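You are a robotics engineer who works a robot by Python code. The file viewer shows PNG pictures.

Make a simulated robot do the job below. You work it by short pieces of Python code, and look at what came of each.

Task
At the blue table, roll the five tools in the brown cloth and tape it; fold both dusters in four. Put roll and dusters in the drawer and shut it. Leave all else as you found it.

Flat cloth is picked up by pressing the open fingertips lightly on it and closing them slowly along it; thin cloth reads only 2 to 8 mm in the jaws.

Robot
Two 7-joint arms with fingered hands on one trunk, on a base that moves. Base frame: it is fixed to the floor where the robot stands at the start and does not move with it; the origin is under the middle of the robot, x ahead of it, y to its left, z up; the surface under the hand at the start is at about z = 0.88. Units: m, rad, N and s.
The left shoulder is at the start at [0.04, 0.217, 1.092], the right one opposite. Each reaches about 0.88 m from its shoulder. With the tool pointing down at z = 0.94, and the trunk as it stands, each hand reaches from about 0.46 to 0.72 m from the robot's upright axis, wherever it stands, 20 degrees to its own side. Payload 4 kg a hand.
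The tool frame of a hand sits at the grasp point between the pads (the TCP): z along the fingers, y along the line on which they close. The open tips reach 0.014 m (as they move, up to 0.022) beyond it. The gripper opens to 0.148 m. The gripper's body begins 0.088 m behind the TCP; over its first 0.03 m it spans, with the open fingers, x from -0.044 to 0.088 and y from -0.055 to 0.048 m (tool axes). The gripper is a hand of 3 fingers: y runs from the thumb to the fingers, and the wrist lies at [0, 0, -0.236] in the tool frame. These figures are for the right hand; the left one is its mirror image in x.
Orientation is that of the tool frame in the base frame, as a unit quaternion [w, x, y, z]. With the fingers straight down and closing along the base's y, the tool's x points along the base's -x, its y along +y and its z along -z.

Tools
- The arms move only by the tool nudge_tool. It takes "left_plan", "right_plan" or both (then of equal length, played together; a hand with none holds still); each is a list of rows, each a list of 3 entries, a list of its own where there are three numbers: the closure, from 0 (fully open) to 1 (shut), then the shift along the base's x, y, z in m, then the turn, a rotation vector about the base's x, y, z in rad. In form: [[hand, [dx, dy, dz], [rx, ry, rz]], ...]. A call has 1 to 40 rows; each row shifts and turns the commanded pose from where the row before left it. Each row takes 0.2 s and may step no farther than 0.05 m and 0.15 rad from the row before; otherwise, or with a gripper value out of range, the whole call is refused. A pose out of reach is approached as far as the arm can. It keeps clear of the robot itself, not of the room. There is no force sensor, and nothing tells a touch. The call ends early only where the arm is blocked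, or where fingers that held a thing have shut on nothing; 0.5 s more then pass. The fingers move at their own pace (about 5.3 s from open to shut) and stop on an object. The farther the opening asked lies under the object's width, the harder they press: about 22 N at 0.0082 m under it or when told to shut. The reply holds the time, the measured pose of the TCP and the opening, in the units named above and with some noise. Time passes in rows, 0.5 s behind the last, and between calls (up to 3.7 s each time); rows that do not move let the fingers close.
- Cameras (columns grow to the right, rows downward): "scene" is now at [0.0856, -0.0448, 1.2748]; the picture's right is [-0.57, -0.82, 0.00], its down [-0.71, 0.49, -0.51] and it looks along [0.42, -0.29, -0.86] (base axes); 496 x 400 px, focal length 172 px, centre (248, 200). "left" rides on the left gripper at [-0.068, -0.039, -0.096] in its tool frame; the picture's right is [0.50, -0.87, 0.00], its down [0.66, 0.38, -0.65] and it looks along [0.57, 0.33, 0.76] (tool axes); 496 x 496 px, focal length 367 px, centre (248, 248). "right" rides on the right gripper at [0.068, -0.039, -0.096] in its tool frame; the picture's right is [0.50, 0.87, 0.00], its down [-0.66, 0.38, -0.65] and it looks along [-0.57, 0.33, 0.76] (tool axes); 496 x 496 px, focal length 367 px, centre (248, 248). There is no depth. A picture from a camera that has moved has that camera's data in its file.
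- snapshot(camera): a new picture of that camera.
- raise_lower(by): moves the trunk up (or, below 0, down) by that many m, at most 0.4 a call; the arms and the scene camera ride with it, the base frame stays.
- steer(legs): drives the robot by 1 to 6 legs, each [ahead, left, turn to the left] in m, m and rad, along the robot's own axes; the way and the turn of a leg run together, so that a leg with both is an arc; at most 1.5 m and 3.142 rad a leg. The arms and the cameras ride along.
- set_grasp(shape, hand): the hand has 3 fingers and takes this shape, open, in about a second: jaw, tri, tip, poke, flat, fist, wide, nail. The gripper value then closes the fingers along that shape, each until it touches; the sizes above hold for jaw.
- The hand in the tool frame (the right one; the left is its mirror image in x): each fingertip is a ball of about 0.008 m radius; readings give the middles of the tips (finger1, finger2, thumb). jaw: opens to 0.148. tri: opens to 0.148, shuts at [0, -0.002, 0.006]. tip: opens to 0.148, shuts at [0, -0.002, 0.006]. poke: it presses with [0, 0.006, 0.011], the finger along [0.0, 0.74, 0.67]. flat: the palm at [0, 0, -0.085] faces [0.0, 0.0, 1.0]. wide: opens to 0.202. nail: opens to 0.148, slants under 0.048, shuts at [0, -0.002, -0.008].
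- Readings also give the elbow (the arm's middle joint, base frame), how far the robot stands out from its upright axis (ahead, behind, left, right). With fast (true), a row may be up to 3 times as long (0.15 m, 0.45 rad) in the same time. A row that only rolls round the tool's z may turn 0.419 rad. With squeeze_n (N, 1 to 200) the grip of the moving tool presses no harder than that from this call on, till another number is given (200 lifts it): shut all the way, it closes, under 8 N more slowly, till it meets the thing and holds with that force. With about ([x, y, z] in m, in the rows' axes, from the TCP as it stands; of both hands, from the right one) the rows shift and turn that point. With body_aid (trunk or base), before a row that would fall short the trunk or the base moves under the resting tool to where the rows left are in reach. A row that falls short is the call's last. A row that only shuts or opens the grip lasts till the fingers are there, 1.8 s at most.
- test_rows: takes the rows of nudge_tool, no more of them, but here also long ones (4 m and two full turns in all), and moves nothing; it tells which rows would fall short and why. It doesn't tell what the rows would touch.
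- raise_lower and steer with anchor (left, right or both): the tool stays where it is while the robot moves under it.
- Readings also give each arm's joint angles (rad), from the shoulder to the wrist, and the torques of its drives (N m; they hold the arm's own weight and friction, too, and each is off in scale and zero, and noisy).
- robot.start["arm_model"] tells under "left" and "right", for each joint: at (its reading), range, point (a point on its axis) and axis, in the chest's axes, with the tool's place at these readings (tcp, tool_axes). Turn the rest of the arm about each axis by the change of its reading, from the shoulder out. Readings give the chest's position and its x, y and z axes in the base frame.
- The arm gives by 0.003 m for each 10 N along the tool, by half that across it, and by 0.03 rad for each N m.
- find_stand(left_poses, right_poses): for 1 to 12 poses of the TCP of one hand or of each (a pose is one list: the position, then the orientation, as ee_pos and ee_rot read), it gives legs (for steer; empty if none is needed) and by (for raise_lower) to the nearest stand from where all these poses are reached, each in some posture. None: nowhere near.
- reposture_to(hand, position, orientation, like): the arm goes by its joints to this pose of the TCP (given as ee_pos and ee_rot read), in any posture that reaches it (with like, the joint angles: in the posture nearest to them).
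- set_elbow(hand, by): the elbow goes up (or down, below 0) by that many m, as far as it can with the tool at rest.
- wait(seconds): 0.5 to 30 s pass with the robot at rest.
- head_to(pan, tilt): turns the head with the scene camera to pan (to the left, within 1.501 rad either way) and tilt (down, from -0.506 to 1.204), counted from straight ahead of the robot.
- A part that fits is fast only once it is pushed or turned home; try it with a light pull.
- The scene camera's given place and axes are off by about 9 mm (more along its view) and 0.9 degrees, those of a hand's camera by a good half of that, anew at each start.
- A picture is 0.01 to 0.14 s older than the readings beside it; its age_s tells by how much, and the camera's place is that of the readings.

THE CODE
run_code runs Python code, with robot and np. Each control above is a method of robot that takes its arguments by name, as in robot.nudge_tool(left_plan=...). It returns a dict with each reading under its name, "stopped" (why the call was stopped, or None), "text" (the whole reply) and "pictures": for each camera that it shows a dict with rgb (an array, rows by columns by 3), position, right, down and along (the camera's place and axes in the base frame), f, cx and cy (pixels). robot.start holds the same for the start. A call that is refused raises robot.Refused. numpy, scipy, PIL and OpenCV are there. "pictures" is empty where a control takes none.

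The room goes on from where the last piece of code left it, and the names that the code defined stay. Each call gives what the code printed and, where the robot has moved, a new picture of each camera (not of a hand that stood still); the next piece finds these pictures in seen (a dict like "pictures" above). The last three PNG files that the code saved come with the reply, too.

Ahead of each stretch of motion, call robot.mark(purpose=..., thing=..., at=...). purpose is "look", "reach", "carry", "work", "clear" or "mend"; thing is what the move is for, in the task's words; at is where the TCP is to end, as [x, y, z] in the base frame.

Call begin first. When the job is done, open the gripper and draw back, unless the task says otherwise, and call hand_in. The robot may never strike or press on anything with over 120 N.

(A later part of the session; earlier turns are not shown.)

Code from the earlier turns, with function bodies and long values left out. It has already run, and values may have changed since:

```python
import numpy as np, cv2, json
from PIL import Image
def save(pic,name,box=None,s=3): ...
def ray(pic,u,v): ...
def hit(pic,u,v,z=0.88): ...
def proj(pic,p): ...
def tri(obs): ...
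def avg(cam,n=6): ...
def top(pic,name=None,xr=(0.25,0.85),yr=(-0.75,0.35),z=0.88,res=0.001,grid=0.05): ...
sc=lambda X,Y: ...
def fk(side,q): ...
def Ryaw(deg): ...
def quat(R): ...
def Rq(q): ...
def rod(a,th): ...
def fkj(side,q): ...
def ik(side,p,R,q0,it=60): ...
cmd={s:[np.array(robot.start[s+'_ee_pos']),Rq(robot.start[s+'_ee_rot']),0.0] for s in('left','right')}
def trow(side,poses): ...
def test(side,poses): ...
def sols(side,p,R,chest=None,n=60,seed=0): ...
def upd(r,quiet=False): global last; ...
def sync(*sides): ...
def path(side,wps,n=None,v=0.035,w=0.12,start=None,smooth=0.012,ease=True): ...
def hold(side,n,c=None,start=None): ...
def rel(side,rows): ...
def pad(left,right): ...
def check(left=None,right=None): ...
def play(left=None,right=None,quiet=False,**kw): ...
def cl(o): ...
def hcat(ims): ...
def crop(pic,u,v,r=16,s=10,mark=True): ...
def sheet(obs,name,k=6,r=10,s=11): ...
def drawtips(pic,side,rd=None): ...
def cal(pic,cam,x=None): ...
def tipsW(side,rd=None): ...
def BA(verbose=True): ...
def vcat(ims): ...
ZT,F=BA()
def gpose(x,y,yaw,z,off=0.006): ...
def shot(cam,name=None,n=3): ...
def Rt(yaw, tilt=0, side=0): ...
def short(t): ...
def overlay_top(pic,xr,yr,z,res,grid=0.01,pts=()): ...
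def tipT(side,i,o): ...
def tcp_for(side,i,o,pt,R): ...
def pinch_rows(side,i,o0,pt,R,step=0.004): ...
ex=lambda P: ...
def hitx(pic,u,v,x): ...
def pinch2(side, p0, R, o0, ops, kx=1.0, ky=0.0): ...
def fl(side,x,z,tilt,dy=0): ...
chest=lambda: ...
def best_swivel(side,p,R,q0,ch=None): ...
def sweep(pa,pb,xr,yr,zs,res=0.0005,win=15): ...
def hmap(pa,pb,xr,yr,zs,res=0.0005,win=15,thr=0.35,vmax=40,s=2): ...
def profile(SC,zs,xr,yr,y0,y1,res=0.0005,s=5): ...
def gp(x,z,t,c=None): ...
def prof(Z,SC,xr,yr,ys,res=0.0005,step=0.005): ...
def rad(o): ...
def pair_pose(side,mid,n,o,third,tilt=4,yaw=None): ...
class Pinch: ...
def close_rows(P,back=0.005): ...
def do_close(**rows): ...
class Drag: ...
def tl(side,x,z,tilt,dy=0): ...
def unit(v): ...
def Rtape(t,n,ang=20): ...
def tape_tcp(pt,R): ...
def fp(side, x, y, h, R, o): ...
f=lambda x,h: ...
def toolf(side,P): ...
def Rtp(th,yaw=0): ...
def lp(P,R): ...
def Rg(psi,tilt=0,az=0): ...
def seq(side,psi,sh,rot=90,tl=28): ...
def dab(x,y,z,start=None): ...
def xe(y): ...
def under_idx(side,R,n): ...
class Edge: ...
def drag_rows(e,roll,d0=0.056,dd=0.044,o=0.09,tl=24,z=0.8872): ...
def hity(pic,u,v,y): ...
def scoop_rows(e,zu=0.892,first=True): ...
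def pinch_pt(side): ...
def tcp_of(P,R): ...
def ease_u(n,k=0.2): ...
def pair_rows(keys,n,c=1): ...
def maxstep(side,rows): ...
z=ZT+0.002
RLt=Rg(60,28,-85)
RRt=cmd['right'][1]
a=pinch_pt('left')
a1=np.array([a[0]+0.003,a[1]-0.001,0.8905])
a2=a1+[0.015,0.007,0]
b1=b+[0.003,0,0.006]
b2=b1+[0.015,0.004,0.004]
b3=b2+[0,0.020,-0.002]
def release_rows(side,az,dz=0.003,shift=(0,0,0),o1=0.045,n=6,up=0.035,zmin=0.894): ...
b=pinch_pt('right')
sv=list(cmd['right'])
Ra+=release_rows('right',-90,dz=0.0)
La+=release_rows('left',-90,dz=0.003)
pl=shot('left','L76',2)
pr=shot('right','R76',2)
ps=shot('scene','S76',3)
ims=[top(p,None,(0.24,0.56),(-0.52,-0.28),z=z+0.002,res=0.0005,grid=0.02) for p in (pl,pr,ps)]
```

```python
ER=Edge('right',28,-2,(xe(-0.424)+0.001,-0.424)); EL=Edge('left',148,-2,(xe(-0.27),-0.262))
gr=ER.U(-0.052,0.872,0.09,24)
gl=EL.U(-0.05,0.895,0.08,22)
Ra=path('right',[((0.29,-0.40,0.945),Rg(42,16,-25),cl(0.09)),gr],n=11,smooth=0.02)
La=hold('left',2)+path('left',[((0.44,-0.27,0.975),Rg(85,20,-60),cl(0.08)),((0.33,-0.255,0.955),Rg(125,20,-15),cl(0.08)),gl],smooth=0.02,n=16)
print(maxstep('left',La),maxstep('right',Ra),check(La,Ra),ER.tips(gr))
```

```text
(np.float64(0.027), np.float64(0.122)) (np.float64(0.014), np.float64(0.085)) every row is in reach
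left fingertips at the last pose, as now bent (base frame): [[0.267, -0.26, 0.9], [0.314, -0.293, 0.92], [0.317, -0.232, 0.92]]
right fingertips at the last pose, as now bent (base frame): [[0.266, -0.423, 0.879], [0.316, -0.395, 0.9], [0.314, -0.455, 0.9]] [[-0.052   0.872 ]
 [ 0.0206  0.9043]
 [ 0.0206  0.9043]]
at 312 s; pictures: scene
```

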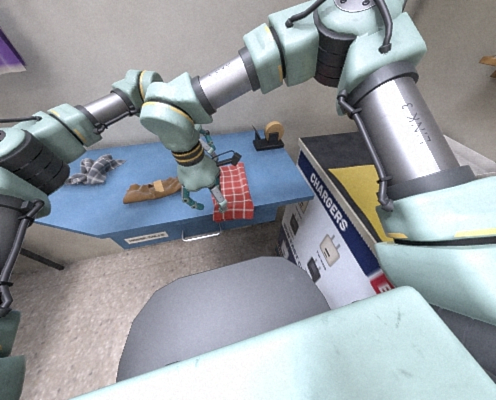

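```python
La=path('left',[(cmd['left'][0]+[0,0,0.025],None,cl(0.08)),((0.44,-0.27,0.98),Rg(85,20,-60),cl(0.08)),((0.33,-0.255,0.955),Rg(125,20,-15),cl(0.08)),gl],smooth=0.015,n=18)
robot.mark(purpose='reach',thing='red duster',at=[float(x) for x in gr[0]])
r=play(La,Ra)
pl=shot('left','L77',2); pr=shot('right','R77',2); ps=shot('scene','S77',3)
save(pl,'a.png',None,2); save(pr,'b.png',None,2)
```

```text
t=316.0 stopped: None | base [-0.1217, -0.3285, -0.001] chest [-0.1155, -0.3278, 1.0914]
  left [ 0.2968 -0.2617  0.9197] err mm [-0.4  0.   1.2] rot [-0.1  0.2  0.1] open 0.0796 q [ 1.76  0.44 -1.6   2.32 -2.41  1.95  2.26]
     tips [[0.2551, -0.2602, 0.8973], [0.3192, -0.3047, 0.9239], [0.3223, -0.2214, 0.9229]] tau [19.06, -0.85, 4.25, -2.29, -0.21, -0.12, -0.07]
  right [ 0.2962 -0.4243  0.8992] err mm [-0.  -0.5  0.2] rot [-0.2  0.3  0.2] open 0.09 q [ 2.11  0.39 -2.09  2.38 -2.24  1.4   2.69]
     tips [[0.2502, -0.4236, 0.8727], [0.3233, -0.3787, 0.9046], [0.3216, -0.4707, 0.9039]] tau [14.96, -0.45, 5.77, -1.71, -0.31, 0.08, 0.02]
at 316 s; pictures: scene, right, left, a.png, b.png
```

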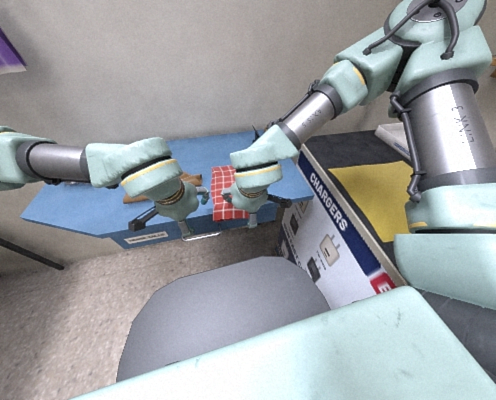

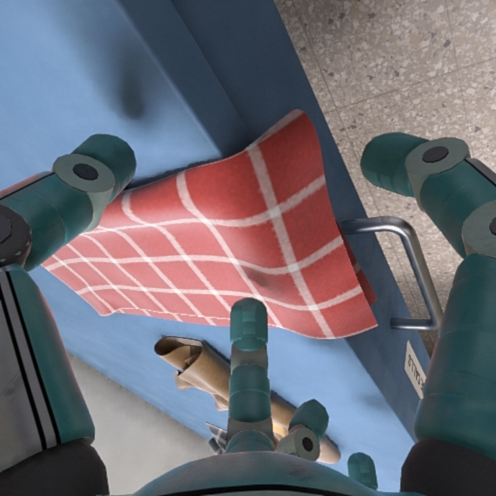

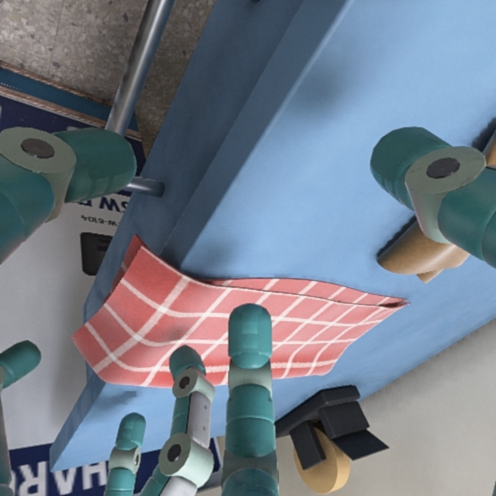

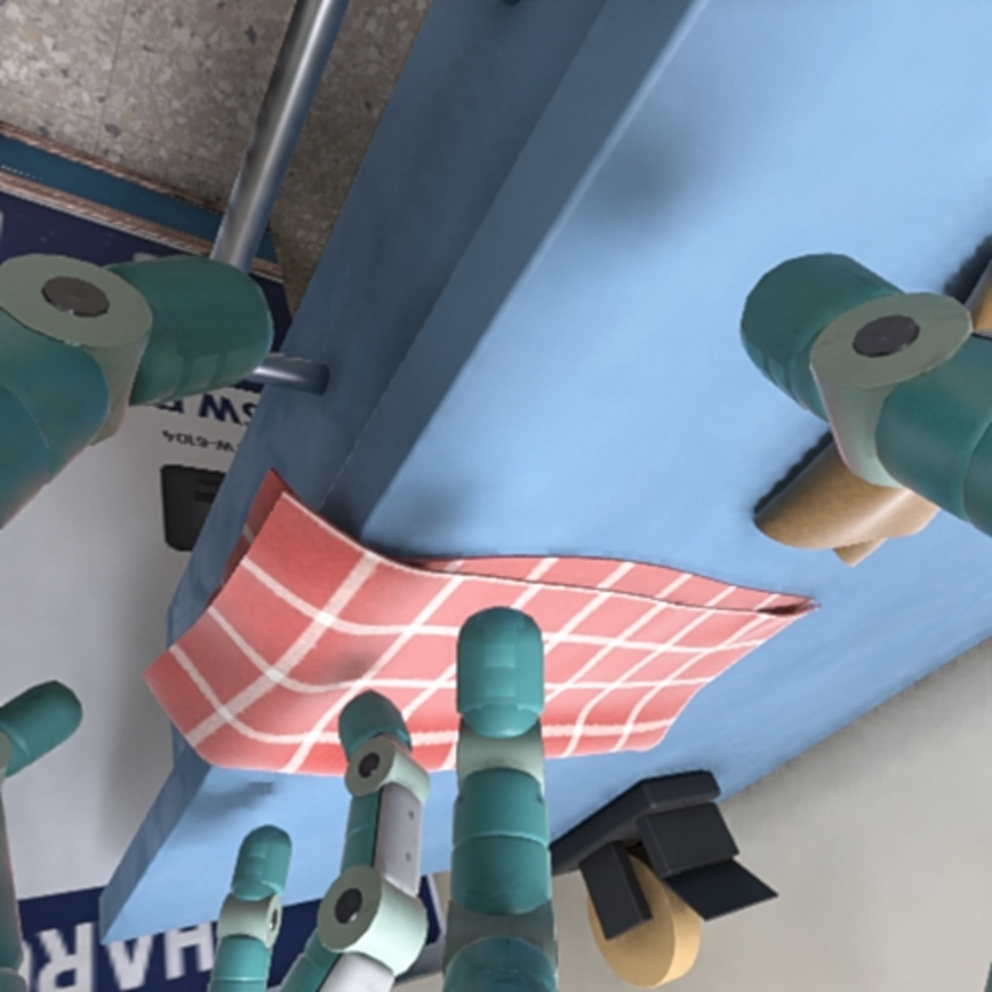

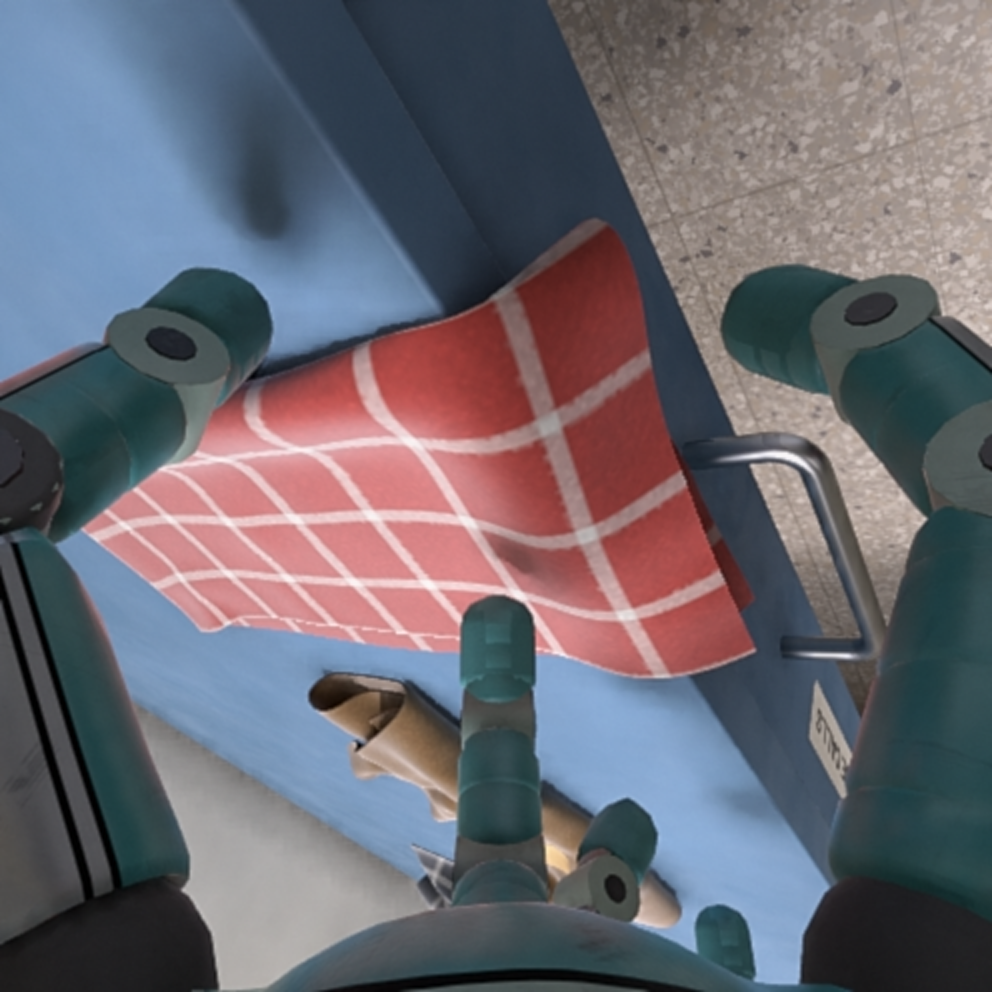

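```python
for nm,a,b in [('top corner',(285,490),(756,651)),('bottom corner',(272,467),(751,603)),('l1',(242,562),(722,577)),('l2',(208,606),(686,478)),('l3',(175,646),(649,357)),('fold',(145,677),(615,235)),('bot l1',(248,533),(718,535)),('x1',(325,617),(628,615)),('x2',(274,676),(588,537)),('x3',(226,714),(549,425)),('handle foot',(325,377),(688,455))]:
    p,e=tri([(pl,a[0]/2,a[1]/2),(pr,b[0]/2,b[1]/2)]); print(nm,p.round(4),'d',round(p[0]-xe(p[1]),4),e)
print('edge',hit(pl,700/2,0,ZT).round(4),hit(pl,365/2,525/2,ZT).round(4),hit(pr,235/2,0,ZT).round(4),hit(pr,445/2,312/2,ZT).round(4))
```

```text
top corner [ 0.2871 -0.3196  0.8712] d -0.0167 [[1.2, 0.7], [1.1, -0.4]]
bottom corner [ 0.2878 -0.3249  0.8588] d -0.0158 [[2.4, 1.2], [2.3, -0.8]]
l1 [ 0.2856 -0.3506  0.8691] d -0.0174 [[1.4, 0.7], [1.5, -0.6]]
l2 [ 0.2846 -0.3802  0.8626] d -0.0177 [[1.4, 0.7], [1.8, -0.8]]
l3 [ 0.282  -0.411   0.8564] d -0.0195 [[1.0, 0.4], [1.5, -0.7]]
fold [ 0.2783 -0.4372  0.8521] d -0.0226 [[1.3, 0.5], [2.2, -1.1]]
bot l1 [ 0.2886 -0.3525  0.8571] d -0.0143 [[0.5, 0.2], [0.5, -0.2]]
x1 [ 0.3067 -0.3547  0.8832] d 0.0038 [[0.3, 0.2], [0.3, -0.2]]
x2 [ 0.3022 -0.3856  0.883 ] d 0.0 [[0.5, 0.3], [0.7, -0.4]]
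x3 [ 0.2967 -0.4159  0.8786] d -0.0047 [[0.7, 0.4], [1.1, -0.6]]
handle foot [ 0.3147 -0.3339  0.8049] d 0.0113 [[1.1, 0.6], [1.1, -0.5]]
edge [ 0.3107 -0.1953  0.8794] [ 0.3055 -0.3203  0.8794] [ 0.3008 -0.5017  0.8794] [ 0.3022 -0.4467  0.8794]
at 316 s; pictures: none, as the robot has not moved
```

```python
a=ER.M(0.021,0.8893,0.09,24); b=ER.M(0.035,0.8893,0.09,24); c=ER.M(0.036,0.897,0.09,24)
Ra=path('right',[a],n=3); Ra+=path('right',[b],n=4,start=Ra[-1]); Ra+=path('right',[c],n=2,start=Ra[-1])
robot.mark(purpose='work',thing='red duster',at=[float(x) for x in b[0]])
r=play(None,Ra)
pl=shot('left','L78',2); pr=shot('right','R78',2)
save(pl,'a.png',None,2); save(pr,'b.png',None,2)
```

```text
t=318.4 stopped: None | base [-0.1217, -0.3285, -0.001] chest [-0.1155, -0.3279, 1.0924]
  left [ 0.2968 -0.2614  0.9195] err mm [-0.4  0.3  1. ] rot [-0.1  0.2  0.1] open 0.0796 q [ 1.76  0.44 -1.6   2.32 -2.42  1.95  2.26]
     tips [[0.2551, -0.2599, 0.8971], [0.3192, -0.3044, 0.9237], [0.3223, -0.2211, 0.9227]] tau [18.88, -0.53, 4.42, -2.33, -0.38, -0.06, -0.12]
  right [ 0.3115 -0.4254  0.8915] err mm [-0.1 -1.1 -0.2] rot [-0.1  0.2 -0.2] open 0.0904 q [ 2.04  0.42 -2.06  2.34 -2.28  1.44  2.63]
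     tips [[0.2656, -0.4243, 0.8649], [0.3389, -0.38, 0.8971], [0.3365, -0.472, 0.8962]] tau [15.33, -0.07, 6.13, -1.78, -0.32, 0.05, 0.03]
at 318 s; pictures: scene, right, a.png, b.png
```

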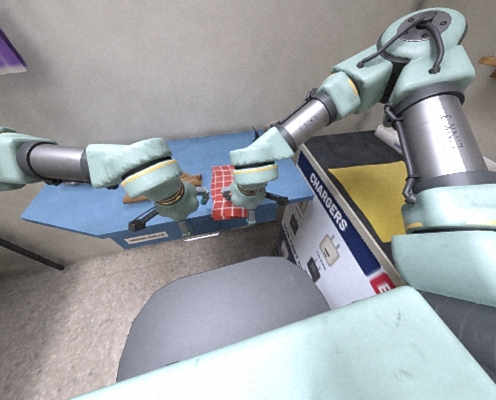

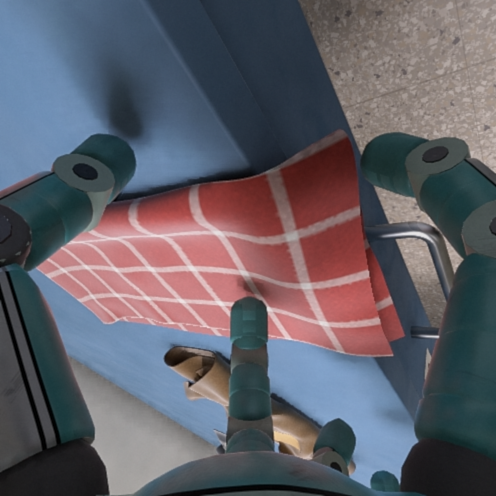

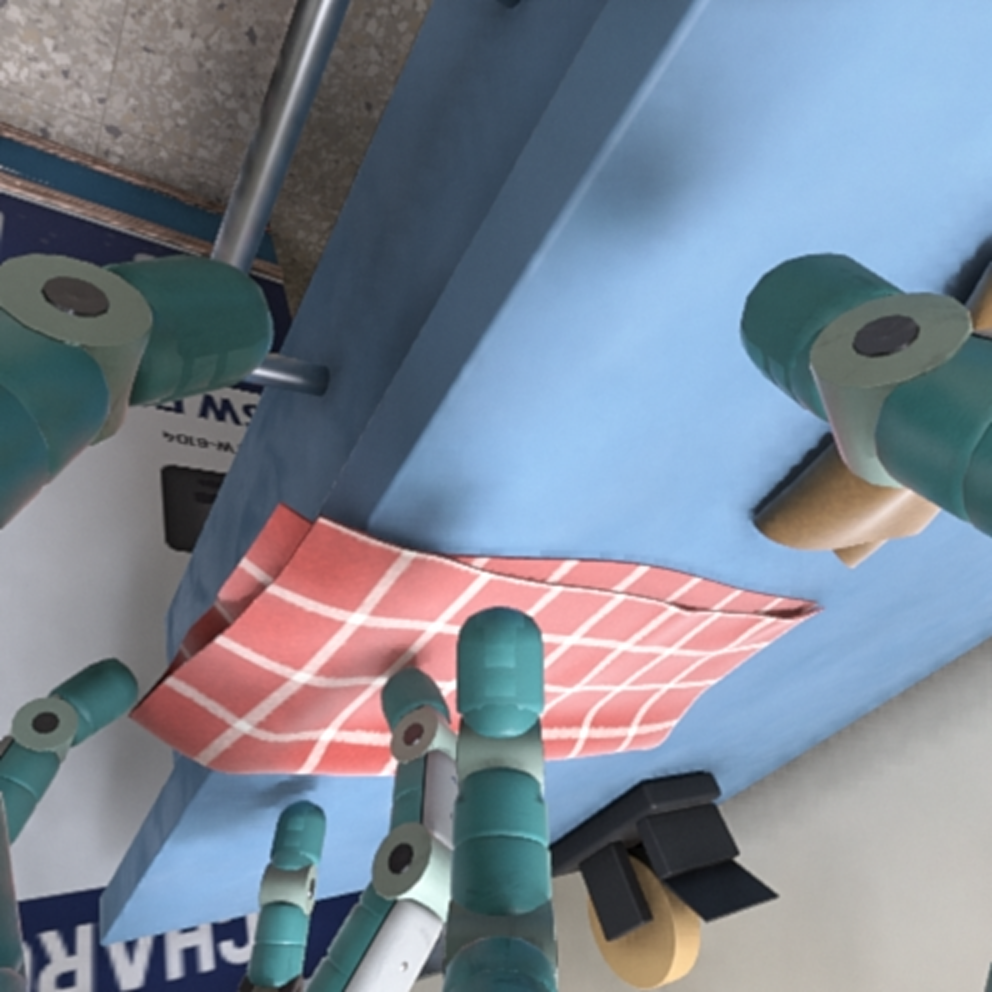

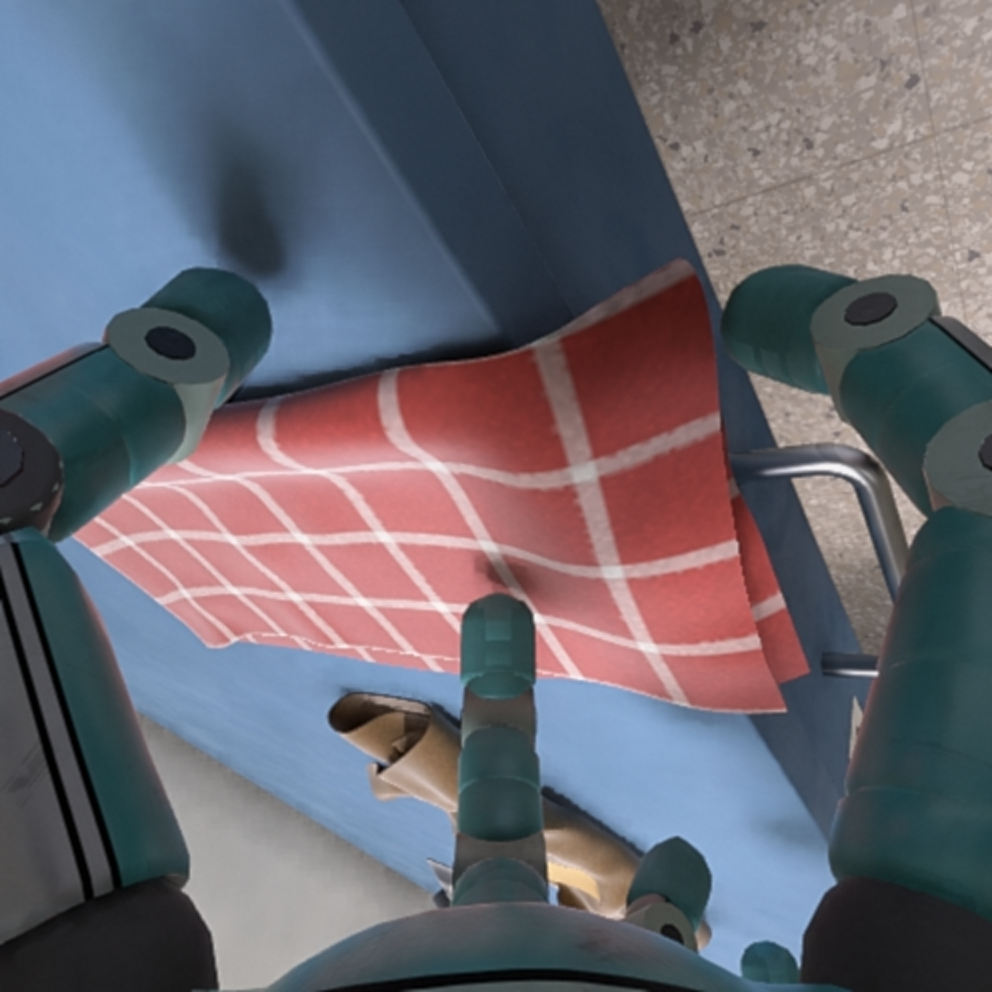

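```python
for nm,a,b in [('top corner',(320,515),(787,712)),('bottom corner',(280,503),(809,672)),('l1',(270,587),(759,645)),('l2',(220,640),(738,549)),('l3',(168,681),(720,424)),('fold',(130,713),(697,275)),('bot l1',(243,563),(783,603)),('bot l2',(216,606),(738,490)),('x1',(360,623),(648,650)),('x3',(240,726),(583,472))]:
    p,e=tri([(pl,a[0]/2,a[1]/2),(pr,b[0]/2,b[1]/2)]); print(nm,p.round(4),'d',round(p[0]-xe(p[1]),4),e)
print('far',hit(pl,820/2,606/2,ZT+0.003).round(4),hit(pr,212/2,647/2,ZT+0.004).round(4),hit(pl,660/2,747/2,ZT+0.012).round(4))
```

```text
top corner [ 0.2938 -0.3179  0.8794] d -0.01 [[1.3, 0.7], [1.3, -0.6]]
bottom corner [ 0.2874 -0.3238  0.8712] d -0.0162 [[1.6, 0.8], [1.7, -0.6]]
l1 [ 0.291  -0.3479  0.8785] d -0.0121 [[1.4, 0.7], [1.6, -0.7]]
l2 [ 0.286  -0.3782  0.8748] d -0.0163 [[0.9, 0.4], [1.2, -0.5]]
l3 [ 0.2791 -0.4085  0.8699] d -0.0225 [[1.6, 0.6], [2.5, -1.1]]
fold [ 0.2733 -0.4362  0.8652] d -0.0276 [[1.6, 0.5], [3.1, -1.5]]
bot l1 [ 0.2859 -0.3506  0.8689] d -0.0171 [[1.4, 0.6], [1.7, -0.6]]
bot l2 [ 0.287  -0.3814  0.8611] d -0.0152 [[1.0, 0.4], [1.4, -0.6]]
x1 [ 0.3159 -0.354   0.8849] d 0.013 [[-0.5, -0.4], [-0.6, 0.4]]
x3 [ 0.3006 -0.4146  0.8835] d -0.0009 [[1.3, 0.8], [2.3, -1.4]]
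far [ 0.5299 -0.3457  0.8824] [ 0.5231 -0.3464  0.8834] [ 0.5205 -0.4574  0.8914]
at 318 s; pictures: none, as the robot has not moved
```

```python
def scoop2(e,pre,o0,tl0,zu0,zu1,d0=-0.013,d1=-0.011,tl1=22,df=None):
    rows=[e.U(*k) for k in pre]
    os=np.arange(o0-0.005,0.013,-0.005)
    for j,o in enumerate(os):
        f_=(j+1)/len(os); tl=tl0+(tl1-tl0)*f_; s_=1.5*rad(o); zz=zu0+(zu1-zu0)*f_**2; zU=zz-s_*np.sin(np.radians(tl))
        rows.append(e.U(d0+(d1-d0)*f_,zU,o,tl))
    p,R,_=e.U(df if df is not None else d1+0.0005,zu1+0.0005-0.015*np.sin(np.radians(tl1)),0.004,tl1)
    return rows+[(p,R,1)]*4
ER=Edge('right',28,-2,(xe(-0.421)+0.001,-0.421))
pre=[(-0.042,0.858,0.097,27.5),(-0.043,0.849,0.104,32),(-0.038,0.842,0.11,35.5),(-0.028,0.840,0.11,37),(-0.019,0.840,0.11,37),(-0.013,0.8425,0.105,37)]
Ra=scoop2(ER,pre,0.105,37,0.897,0.900)
print([ER.tips(x)[:2].tolist() for x in Ra[::3]]); print(len(Ra),maxstep('right',Ra),check(None,Ra).split('\n')[0])
robot.mark(purpose='reach',thing='red duster',at=[float(x) for x in Ra[-1][0]])
r=play(None,Ra[:18])
pl=shot('left','L79',2); pr=shot('right','R79',2)
Image.fromarray(hcat([cv2.resize(p['rgb'],None,fx=1.7,fy=1.7) for p in (pl,pr)])).save('b.png')
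```

```text
[[[-0.042, 0.858], [0.0332, 0.8971]], [[-0.028, 0.84], [0.0475, 0.8969]], [[-0.0129, 0.8457], [0.0573, 0.897]], [[-0.0126, 0.8552], [0.0505, 0.8971]], [[-0.0122, 0.8641], [0.043, 0.8975]], [[-0.0119, 0.8724], [0.0348, 0.8979]], [[-0.0116, 0.88], [0.0261, 0.8986]], [[-0.0112, 0.887], [0.0169, 0.8994]], [[-0.0086, 0.8956], [0.0025, 0.9001]], [[-0.0086, 0.8956], [0.0025, 0.9001]]]
28 (np.float64(0.009), np.float64(0.079)) every row is in reach
t=322.5 stopped: None | base [-0.1217, -0.3285, -0.001] chest [-0.1156, -0.3278, 1.0918]
  left [ 0.2967 -0.2614  0.9195] err mm [-0.5  0.3  1. ] rot [-0.1  0.2  0.1] open 0.0796 q [ 1.76  0.44 -1.6   2.32 -2.41  1.95  2.26]
     tips [[0.255, -0.2599, 0.8971], [0.3191, -0.3044, 0.9237], [0.3222, -0.2211, 0.9227]] tau [18.68, -0.86, 3.7, -1.99, -0.31, -0.06, -0.03]
  right [ 0.3146 -0.4218  0.8966] err mm [-0.5 -0.4 -0.2] rot [ 0.1 -0.2 -0.1] open 0.0414 q [ 1.98  0.43 -1.97  2.36 -2.4   1.59  2.6 ]
     tips [[0.296, -0.4222, 0.8823], [0.3262, -0.403, 0.8986], [0.3279, -0.4453, 0.8993]] tau [16.22, 0.27, 6.6, -1.43, -0.59, 0.09, 0.02]
at 323 s; pictures: scene, right, b.png
```

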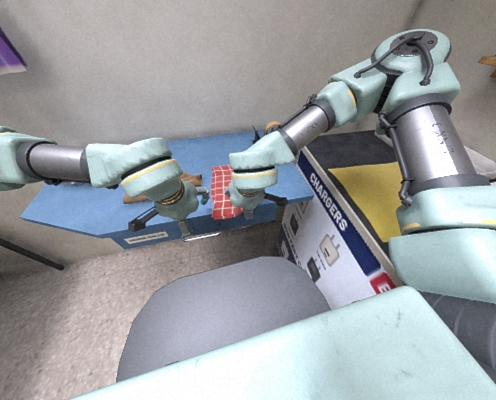

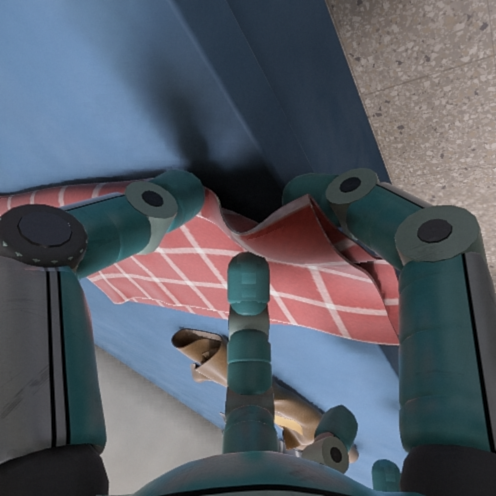

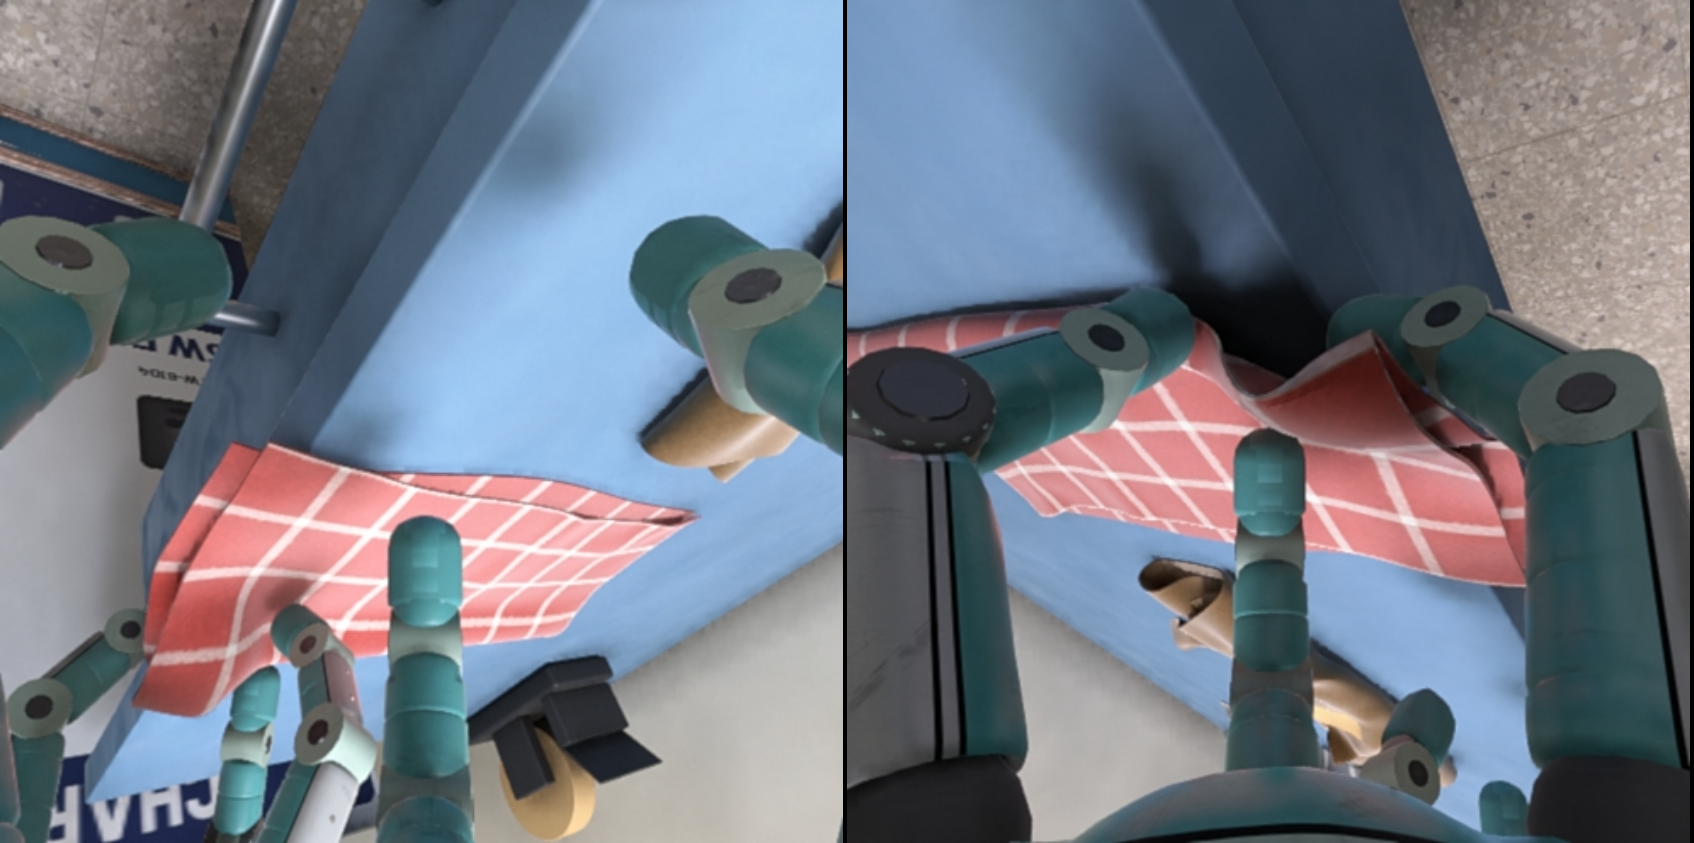

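```python
ks=[(-0.012,0.880,0.045,33),(-0.012,0.881,0.04,37),(-0.012,0.883,0.035,38),(-0.0115,0.8855,0.03,37),(-0.011,0.888,0.025,35),(-0.011,0.8905,0.02,33),(-0.011,0.893,0.015,30)]
Ra=[ER.U(*k) for k in ks]; p,R,_=ER.U(-0.0105,0.897,0.005,26); Ra+=[(p,R,1)]*4
print([ER.tips(x)[:2].tolist() for x in Ra],maxstep('right',Ra),check(None,Ra).split('\n')[0])
r=play(None,Ra)
pl=shot('left','L80',2); pr=shot('right','R80',2)
Image.fromarray(hcat([cv2.resize(p['rgb'],None,fx=1.7,fy=1.7) for p in (pl,pr)])).save('b.png')
```

```text
[[[-0.012, 0.88], [0.0264, 0.9049]], [[-0.012, 0.881], [0.0215, 0.9063]], [[-0.012, 0.883], [0.0181, 0.9065]], [[-0.0115, 0.8855], [0.0161, 0.9063]], [[-0.011, 0.888], [0.0142, 0.9056]], [[-0.011, 0.8905], [0.0116, 0.9052]], [[-0.011, 0.893], [0.0091, 0.9046]], [[-0.0083, 0.8981], [0.0025, 0.9034]], [[-0.0083, 0.8981], [0.0025, 0.9034]], [[-0.0083, 0.8981], [0.0025, 0.9034]], [[-0.0083, 0.8981], [0.0025, 0.9034]]] (np.float64(0.005), np.float64(0.105)) every row is in reach
t=325.4 stopped: None | base [-0.1217, -0.3285, -0.001] chest [-0.1155, -0.3278, 1.0911]
  left [ 0.2969 -0.2614  0.9195] err mm [-0.3  0.3  1. ] rot [-0.1  0.2  0.1] open 0.0796 q [ 1.76  0.44 -1.6   2.32 -2.41  1.95  2.26]
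     tips [[0.2552, -0.2599, 0.8971], [0.3193, -0.3044, 0.9237], [0.3224, -0.2211, 0.9227]] tau [19.02, -0.47, 4.11, -1.61, -0.34, -0.03, -0.02]
  right [ 0.2994 -0.4216  0.9063] err mm [ 0.8 -0.7 -0.7] rot [ 0.1  0.2 -0.1] open 0.0 q [ 2.01  0.43 -1.95  2.4  -2.34  1.6   2.61]
     tips [[0.2956, -0.4201, 0.894], [0.3084, -0.4153, 0.9018], [0.3065, -0.4286, 0.9015]] tau [15.34, -0.22, 6.12, -1.12, -0.38, 0.07, 0.04]
at 327 s; pictures: scene, right, b.png
```

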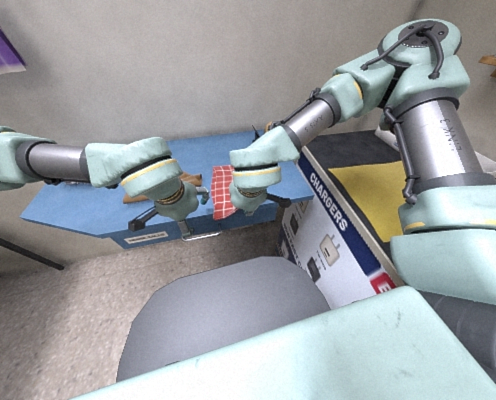

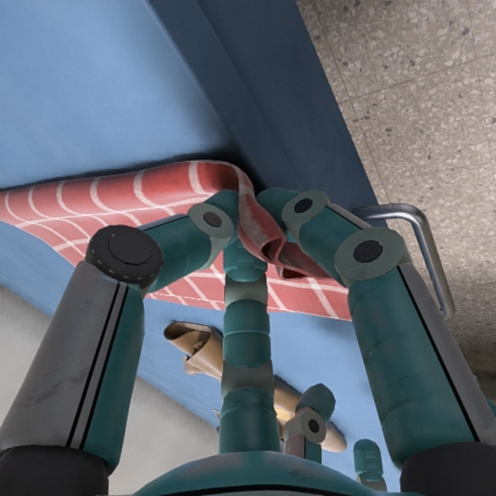

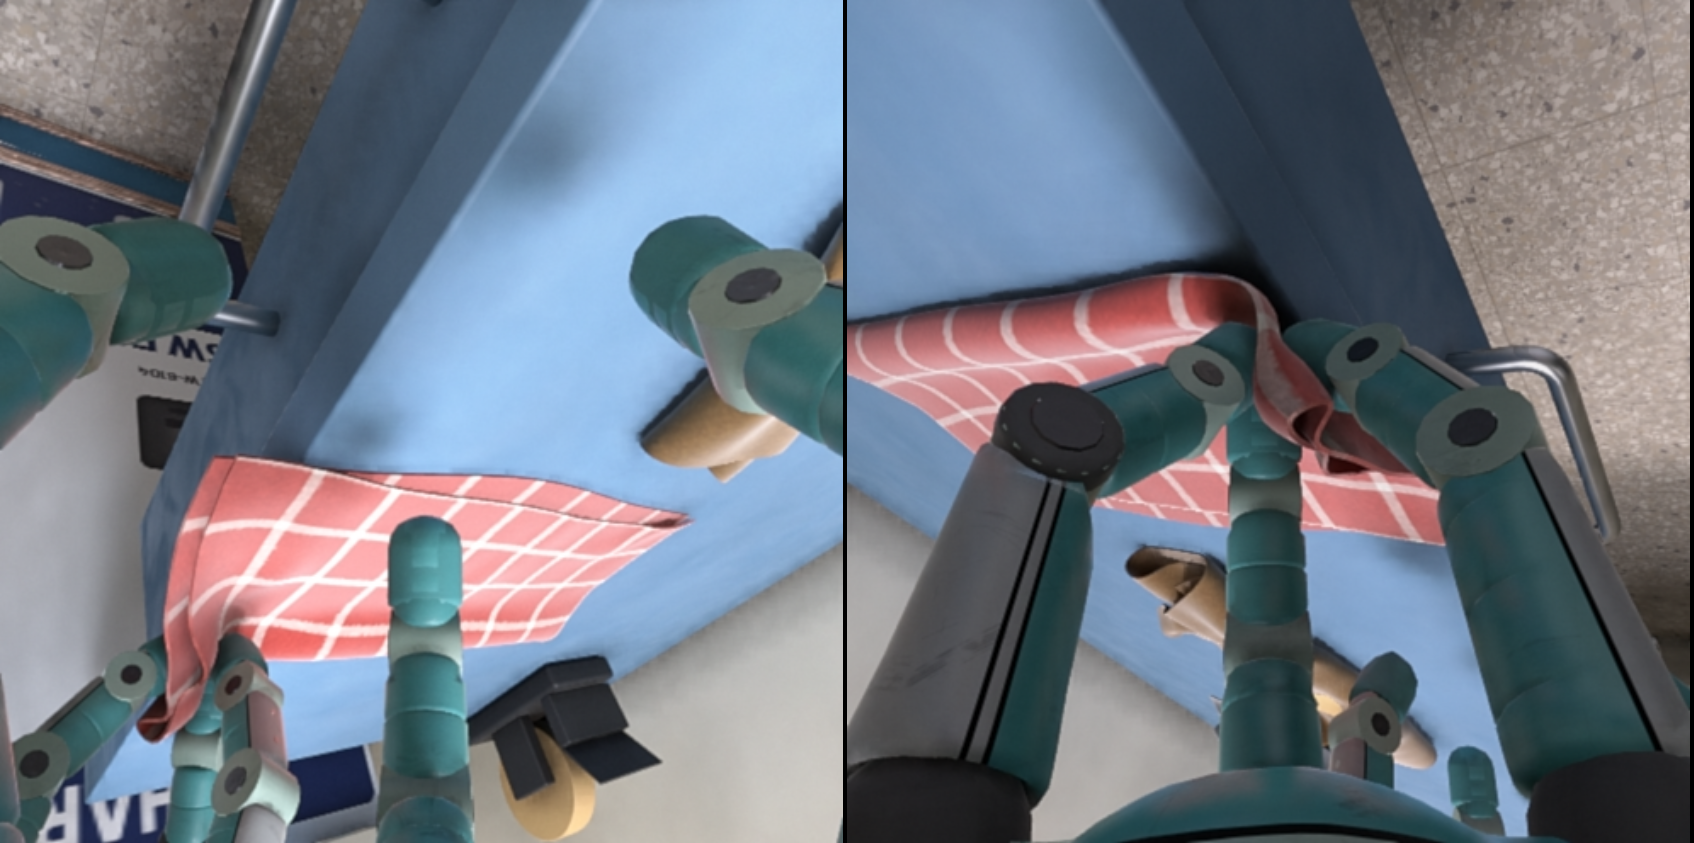

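```python
save(pl,'a.png',(70,240,270,440),5)
for nm,(u,v) in dict(top=(140,269),bot=(126,269),l1top=(123,308),l1bot=(108,307),x1=(165,312),side1=(188,277)).items():
    print(nm,[hit(pl,u,v,z).round(4).tolist() for z in (0.876,0.880,0.885)])
print(hit(pr,302,316,0.885).round(4),hit(pr,335,318,0.885).round(4),hit(pr,322,282,0.887).round(4))
print('far',hit(pl,691/1.7,520/1.7,ZT+0.003).round(4),hit(pl,555/1.7,640/1.7,ZT+0.012).round(4))
```

```text
top [[0.288, -0.3306, 0.876], [0.286, -0.3258, 0.88], [0.2835, -0.3199, 0.885]]
bot [[0.2814, -0.3312, 0.876], [0.2796, -0.3265, 0.88], [0.2774, -0.3206, 0.885]]
l1top [[0.2889, -0.364, 0.876], [0.2868, -0.3581, 0.88], [0.2843, -0.3508, 0.885]]
l1bot [[0.2808, -0.3631, 0.876], [0.279, -0.3573, 0.88], [0.2768, -0.35, 0.885]]
x1 [[0.3143, -0.368, 0.876], [0.3113, -0.362, 0.88], [0.3077, -0.3544, 0.885]]
side1 [[0.3153, -0.3346, 0.876], [0.3123, -0.3298, 0.88], [0.3086, -0.3237, 0.885]]
[ 0.3292 -0.3337  0.885 ] [ 0.3088 -0.3331  0.885 ] [ 0.3    -0.3677  0.887 ]
far [ 0.5297 -0.3499  0.8824] [ 0.5207 -0.4638  0.8914]
at 327 s; pictures: a.png
```

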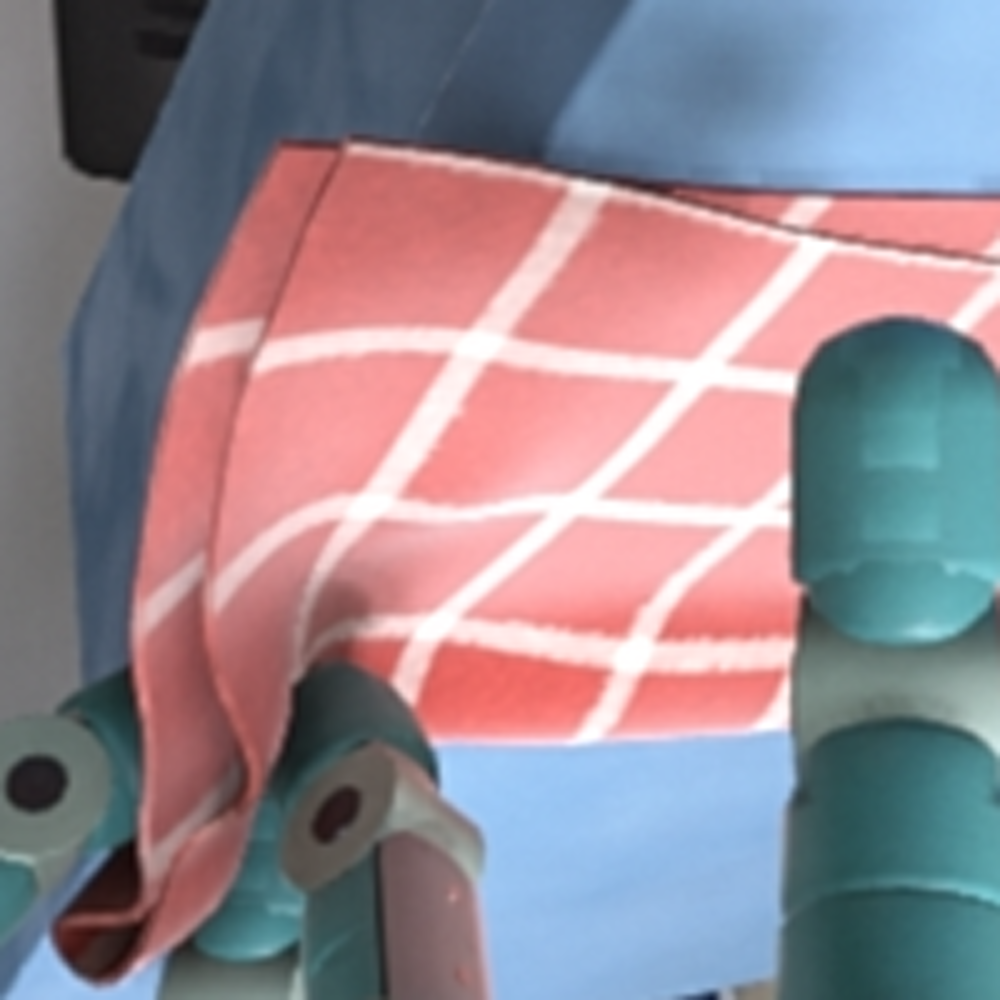

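```python
def Upose(e,d,lat,z,o,tilt,roll):
    R=e.R(tilt,roll); l=np.array([-e.n[1],e.n[0],0]); return (e.pt(d,z)+l*lat-R@tipT(e.side,e.i,o),R,cl(o))
def Mz(e,o,tilt,roll): return 1.5*rad(o)*np.sin(np.radians(tilt))*np.cos(np.radians(roll))
EL=Edge('left',148,-2,(xe(-0.343)+0.0015,-0.343))
g1=Upose(EL,-0.048,0.03,0.868,0.07,31,-11); g2=Upose(EL,-0.036,0.014,0.861,0.064,37,-12); g3=Upose(EL,-0.0135,0.011,0.862,0.062,37.5,-12)
La=path('left',[g1,g2,g3],n=9,smooth=0.006)
os=np.arange(0.057,0.013,-0.005)
for j,o in enumerate(os):
    f_=(j+1)/len(os); tl=37.5-11.5*f_; zz=0.897+0.003*f_
    La.append(Upose(EL,-0.0135+0.004*f_,0.011*max(0,1-f_*1.3),zz-Mz(EL,o,tl,12),o,tl,-12))
p,R,_=Upose(EL,-0.0075,0,0.8945,0.005,24,-12); La+=[(p,R,1)]*4
b=pinch_pt('right'); RRl=ER.R(24,18)
Ra=path('right',[(tcp_of(b+[0,-0.001,0.001],RRl),RRl,1)],n=5)
print(len(La),maxstep('left',La),maxstep('right',Ra)); print(check(La,Ra)); print([EL.tips(x).tolist() for x in La[::3]])
```

```text
22 (np.float64(0.013), np.float64(0.06)) (np.float64(0.001), np.float64(0.079))
every row is in reach
left fingertips at the last pose, as now bent (base frame): [[0.263, -0.345, 0.88], [0.327, -0.381, 0.918], [0.33, -0.3, 0.9]]
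right fingertips at the last pose, as now bent (base frame): [[0.294, -0.419, 0.897], [0.307, -0.417, 0.905], [0.305, -0.429, 0.901]]
[[[-0.048, 0.8949], [0.0116, 0.9202], [0.0115, 0.9192]], [[-0.0481, 0.8752], [0.0086, 0.9112], [0.0084, 0.9006]], [[-0.0316, 0.8619], [0.0151, 0.9034], [0.0151, 0.8894]], [[-0.0131, 0.8657], [0.0311, 0.9039], [0.0311, 0.8908]], [[-0.0117, 0.8755], [0.025, 0.9036], [0.025, 0.8931]], [[-0.0104, 0.8843], [0.0179, 0.9032], [0.0179, 0.8955]], [[-0.0052, 0.8955], [0.0057, 0.9017], [0.0057, 0.8988]], [[-0.0052, 0.8955], [0.0057, 0.9017], [0.0057, 0.8988]]]
at 331 s; pictures: scene
```

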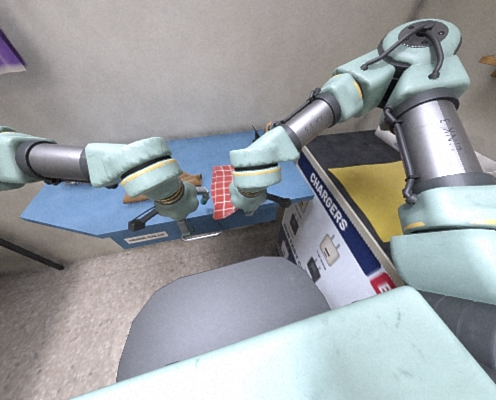

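```python
robot.mark(purpose='reach',thing='red duster',at=[float(x) for x in La[-1][0]])
r=play(La[:14],Ra)
pl=shot('left','L81',2); pr=shot('right','R81',2)
Image.fromarray(hcat([cv2.resize(p['rgb'],None,fx=1.7,fy=1.7) for p in (pl,pr)])).save('b.png')
```

```text
t=336.0 stopped: None | base [-0.1217, -0.3285, -0.001] chest [-0.1155, -0.3285, 1.0929]
  left [ 0.3127 -0.3365  0.8978] err mm [-0.5 -0.2  0.8] rot [-0.   0.   0.1] open 0.0382 q [ 1.71  0.32 -1.7   2.32 -2.67  1.78  2.59]
     tips [[0.2936, -0.3395, 0.8787], [0.3262, -0.359, 0.9053], [0.3281, -0.3131, 0.8947]] tau [19.02, -0.5, 4.38, -1.0, -0.47, -0.16, -0.02]
  right [ 0.2986 -0.4245  0.9072] err mm [-0.2 -0.6 -0.6] rot [ 0.  -0.  -0.3] open 0.0 q [ 1.88  0.7  -1.86  2.46 -2.4   1.37  2.65]
     tips [[0.2942, -0.4191, 0.8975], [0.3075, -0.4171, 0.9047], [0.3046, -0.429, 0.9008]] tau [13.93, -1.6, 6.47, -1.2, -0.47, -0.18, 0.0]
at 337 s; pictures: scene, right, left, b.png
```

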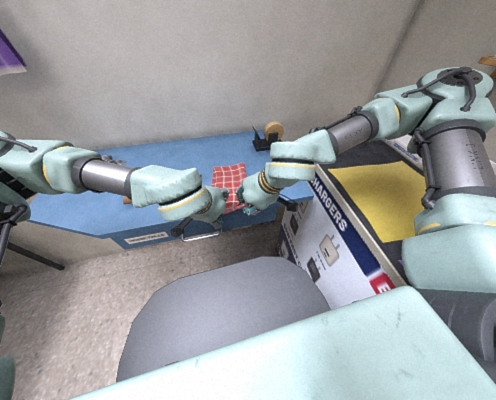

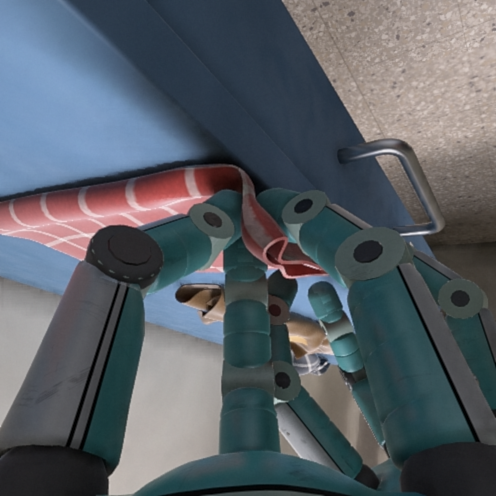

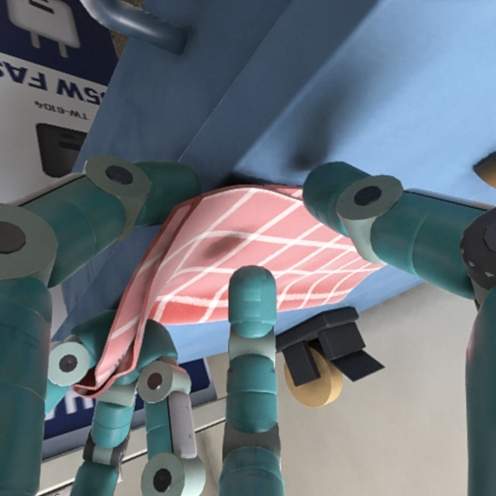

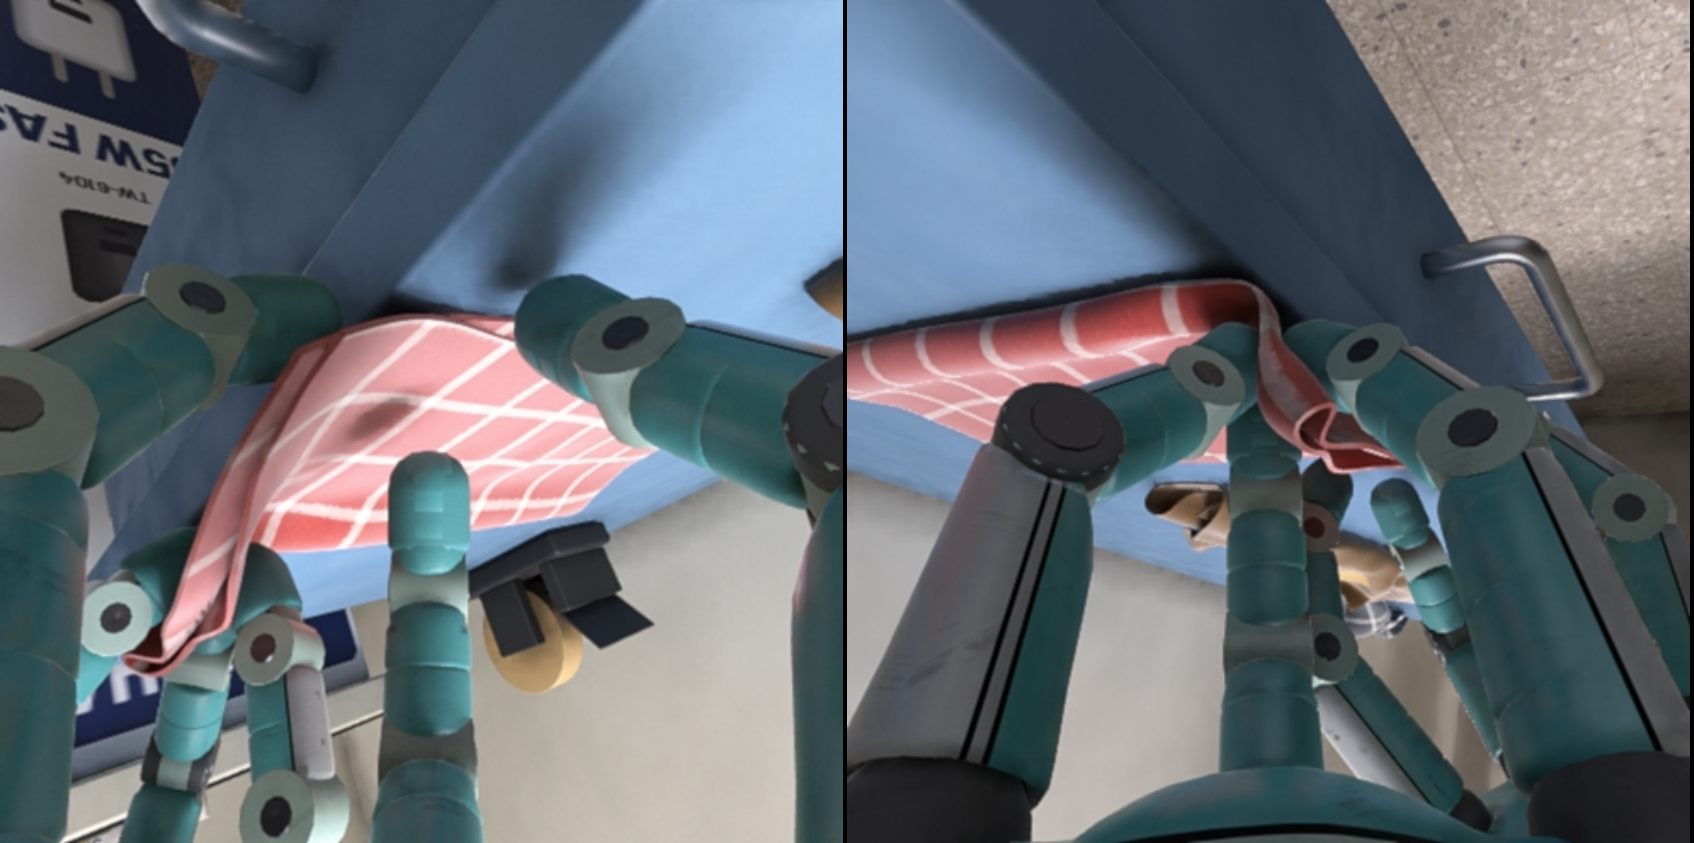

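```python
save(pl,'a.png',(120,140,330,350),5)
for nm,(u,v) in dict(top=(196,199),bot=(175,206),l1top=(167,248),l1bot=(142,266),x1=(204,234),side1=(254,187),side2=(300,200)).items():
    print(nm,[hit(pl,u,v,z).round(4).tolist() for z in (0.885,0.892,0.899,0.906)])
print([ (np.array([x[0]+x[1]@tipT('left',i,0.148*(1-x[2])) for i in range(3)])).round(4).tolist() for x in La[14:19]])
```

```text
top [[0.2945, -0.3337, 0.885], [0.2873, -0.3246, 0.892], [0.2801, -0.3155, 0.899], [0.273, -0.3065, 0.906]]
bot [[0.2894, -0.3378, 0.885], [0.2829, -0.3283, 0.892], [0.2763, -0.3187, 0.899], [0.2698, -0.3091, 0.906]]
l1top [[0.2984, -0.3636, 0.885], [0.2907, -0.3509, 0.892], [0.2831, -0.3382, 0.899], [0.2754, -0.3255, 0.906]]
l1bot [[0.2941, -0.3772, 0.885], [0.287, -0.3629, 0.892], [0.2799, -0.3485, 0.899], [0.2727, -0.3341, 0.906]]
x1 [[0.3086, -0.3537, 0.885], [0.2998, -0.3422, 0.892], [0.2909, -0.3307, 0.899], [0.282, -0.3192, 0.906]]
side1 [[0.3112, -0.3253, 0.885], [0.302, -0.3173, 0.892], [0.2928, -0.3092, 0.899], [0.2836, -0.3011, 0.906]]
side2 [[0.3366, -0.3295, 0.885], [0.3243, -0.3209, 0.892], [0.312, -0.3123, 0.899], [0.2997, -0.3038, 0.906]]
[[[0.2939, -0.3412, 0.8815], [0.3245, -0.3588, 0.9033], [0.3259, -0.3182, 0.8947]], [[0.2943, -0.3426, 0.8843], [0.3221, -0.3586, 0.9032], [0.3233, -0.3222, 0.8955]], [[0.2947, -0.3427, 0.8869], [0.3196, -0.3569, 0.9031], [0.3207, -0.3247, 0.8962]], [[0.2952, -0.3427, 0.8894], [0.317, -0.3552, 0.903], [0.318, -0.3272, 0.897]], [[0.2995, -0.3426, 0.8955], [0.3102, -0.3487, 0.9017], [0.3107, -0.3352, 0.8988]]]
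at 337 s; pictures: a.png
```

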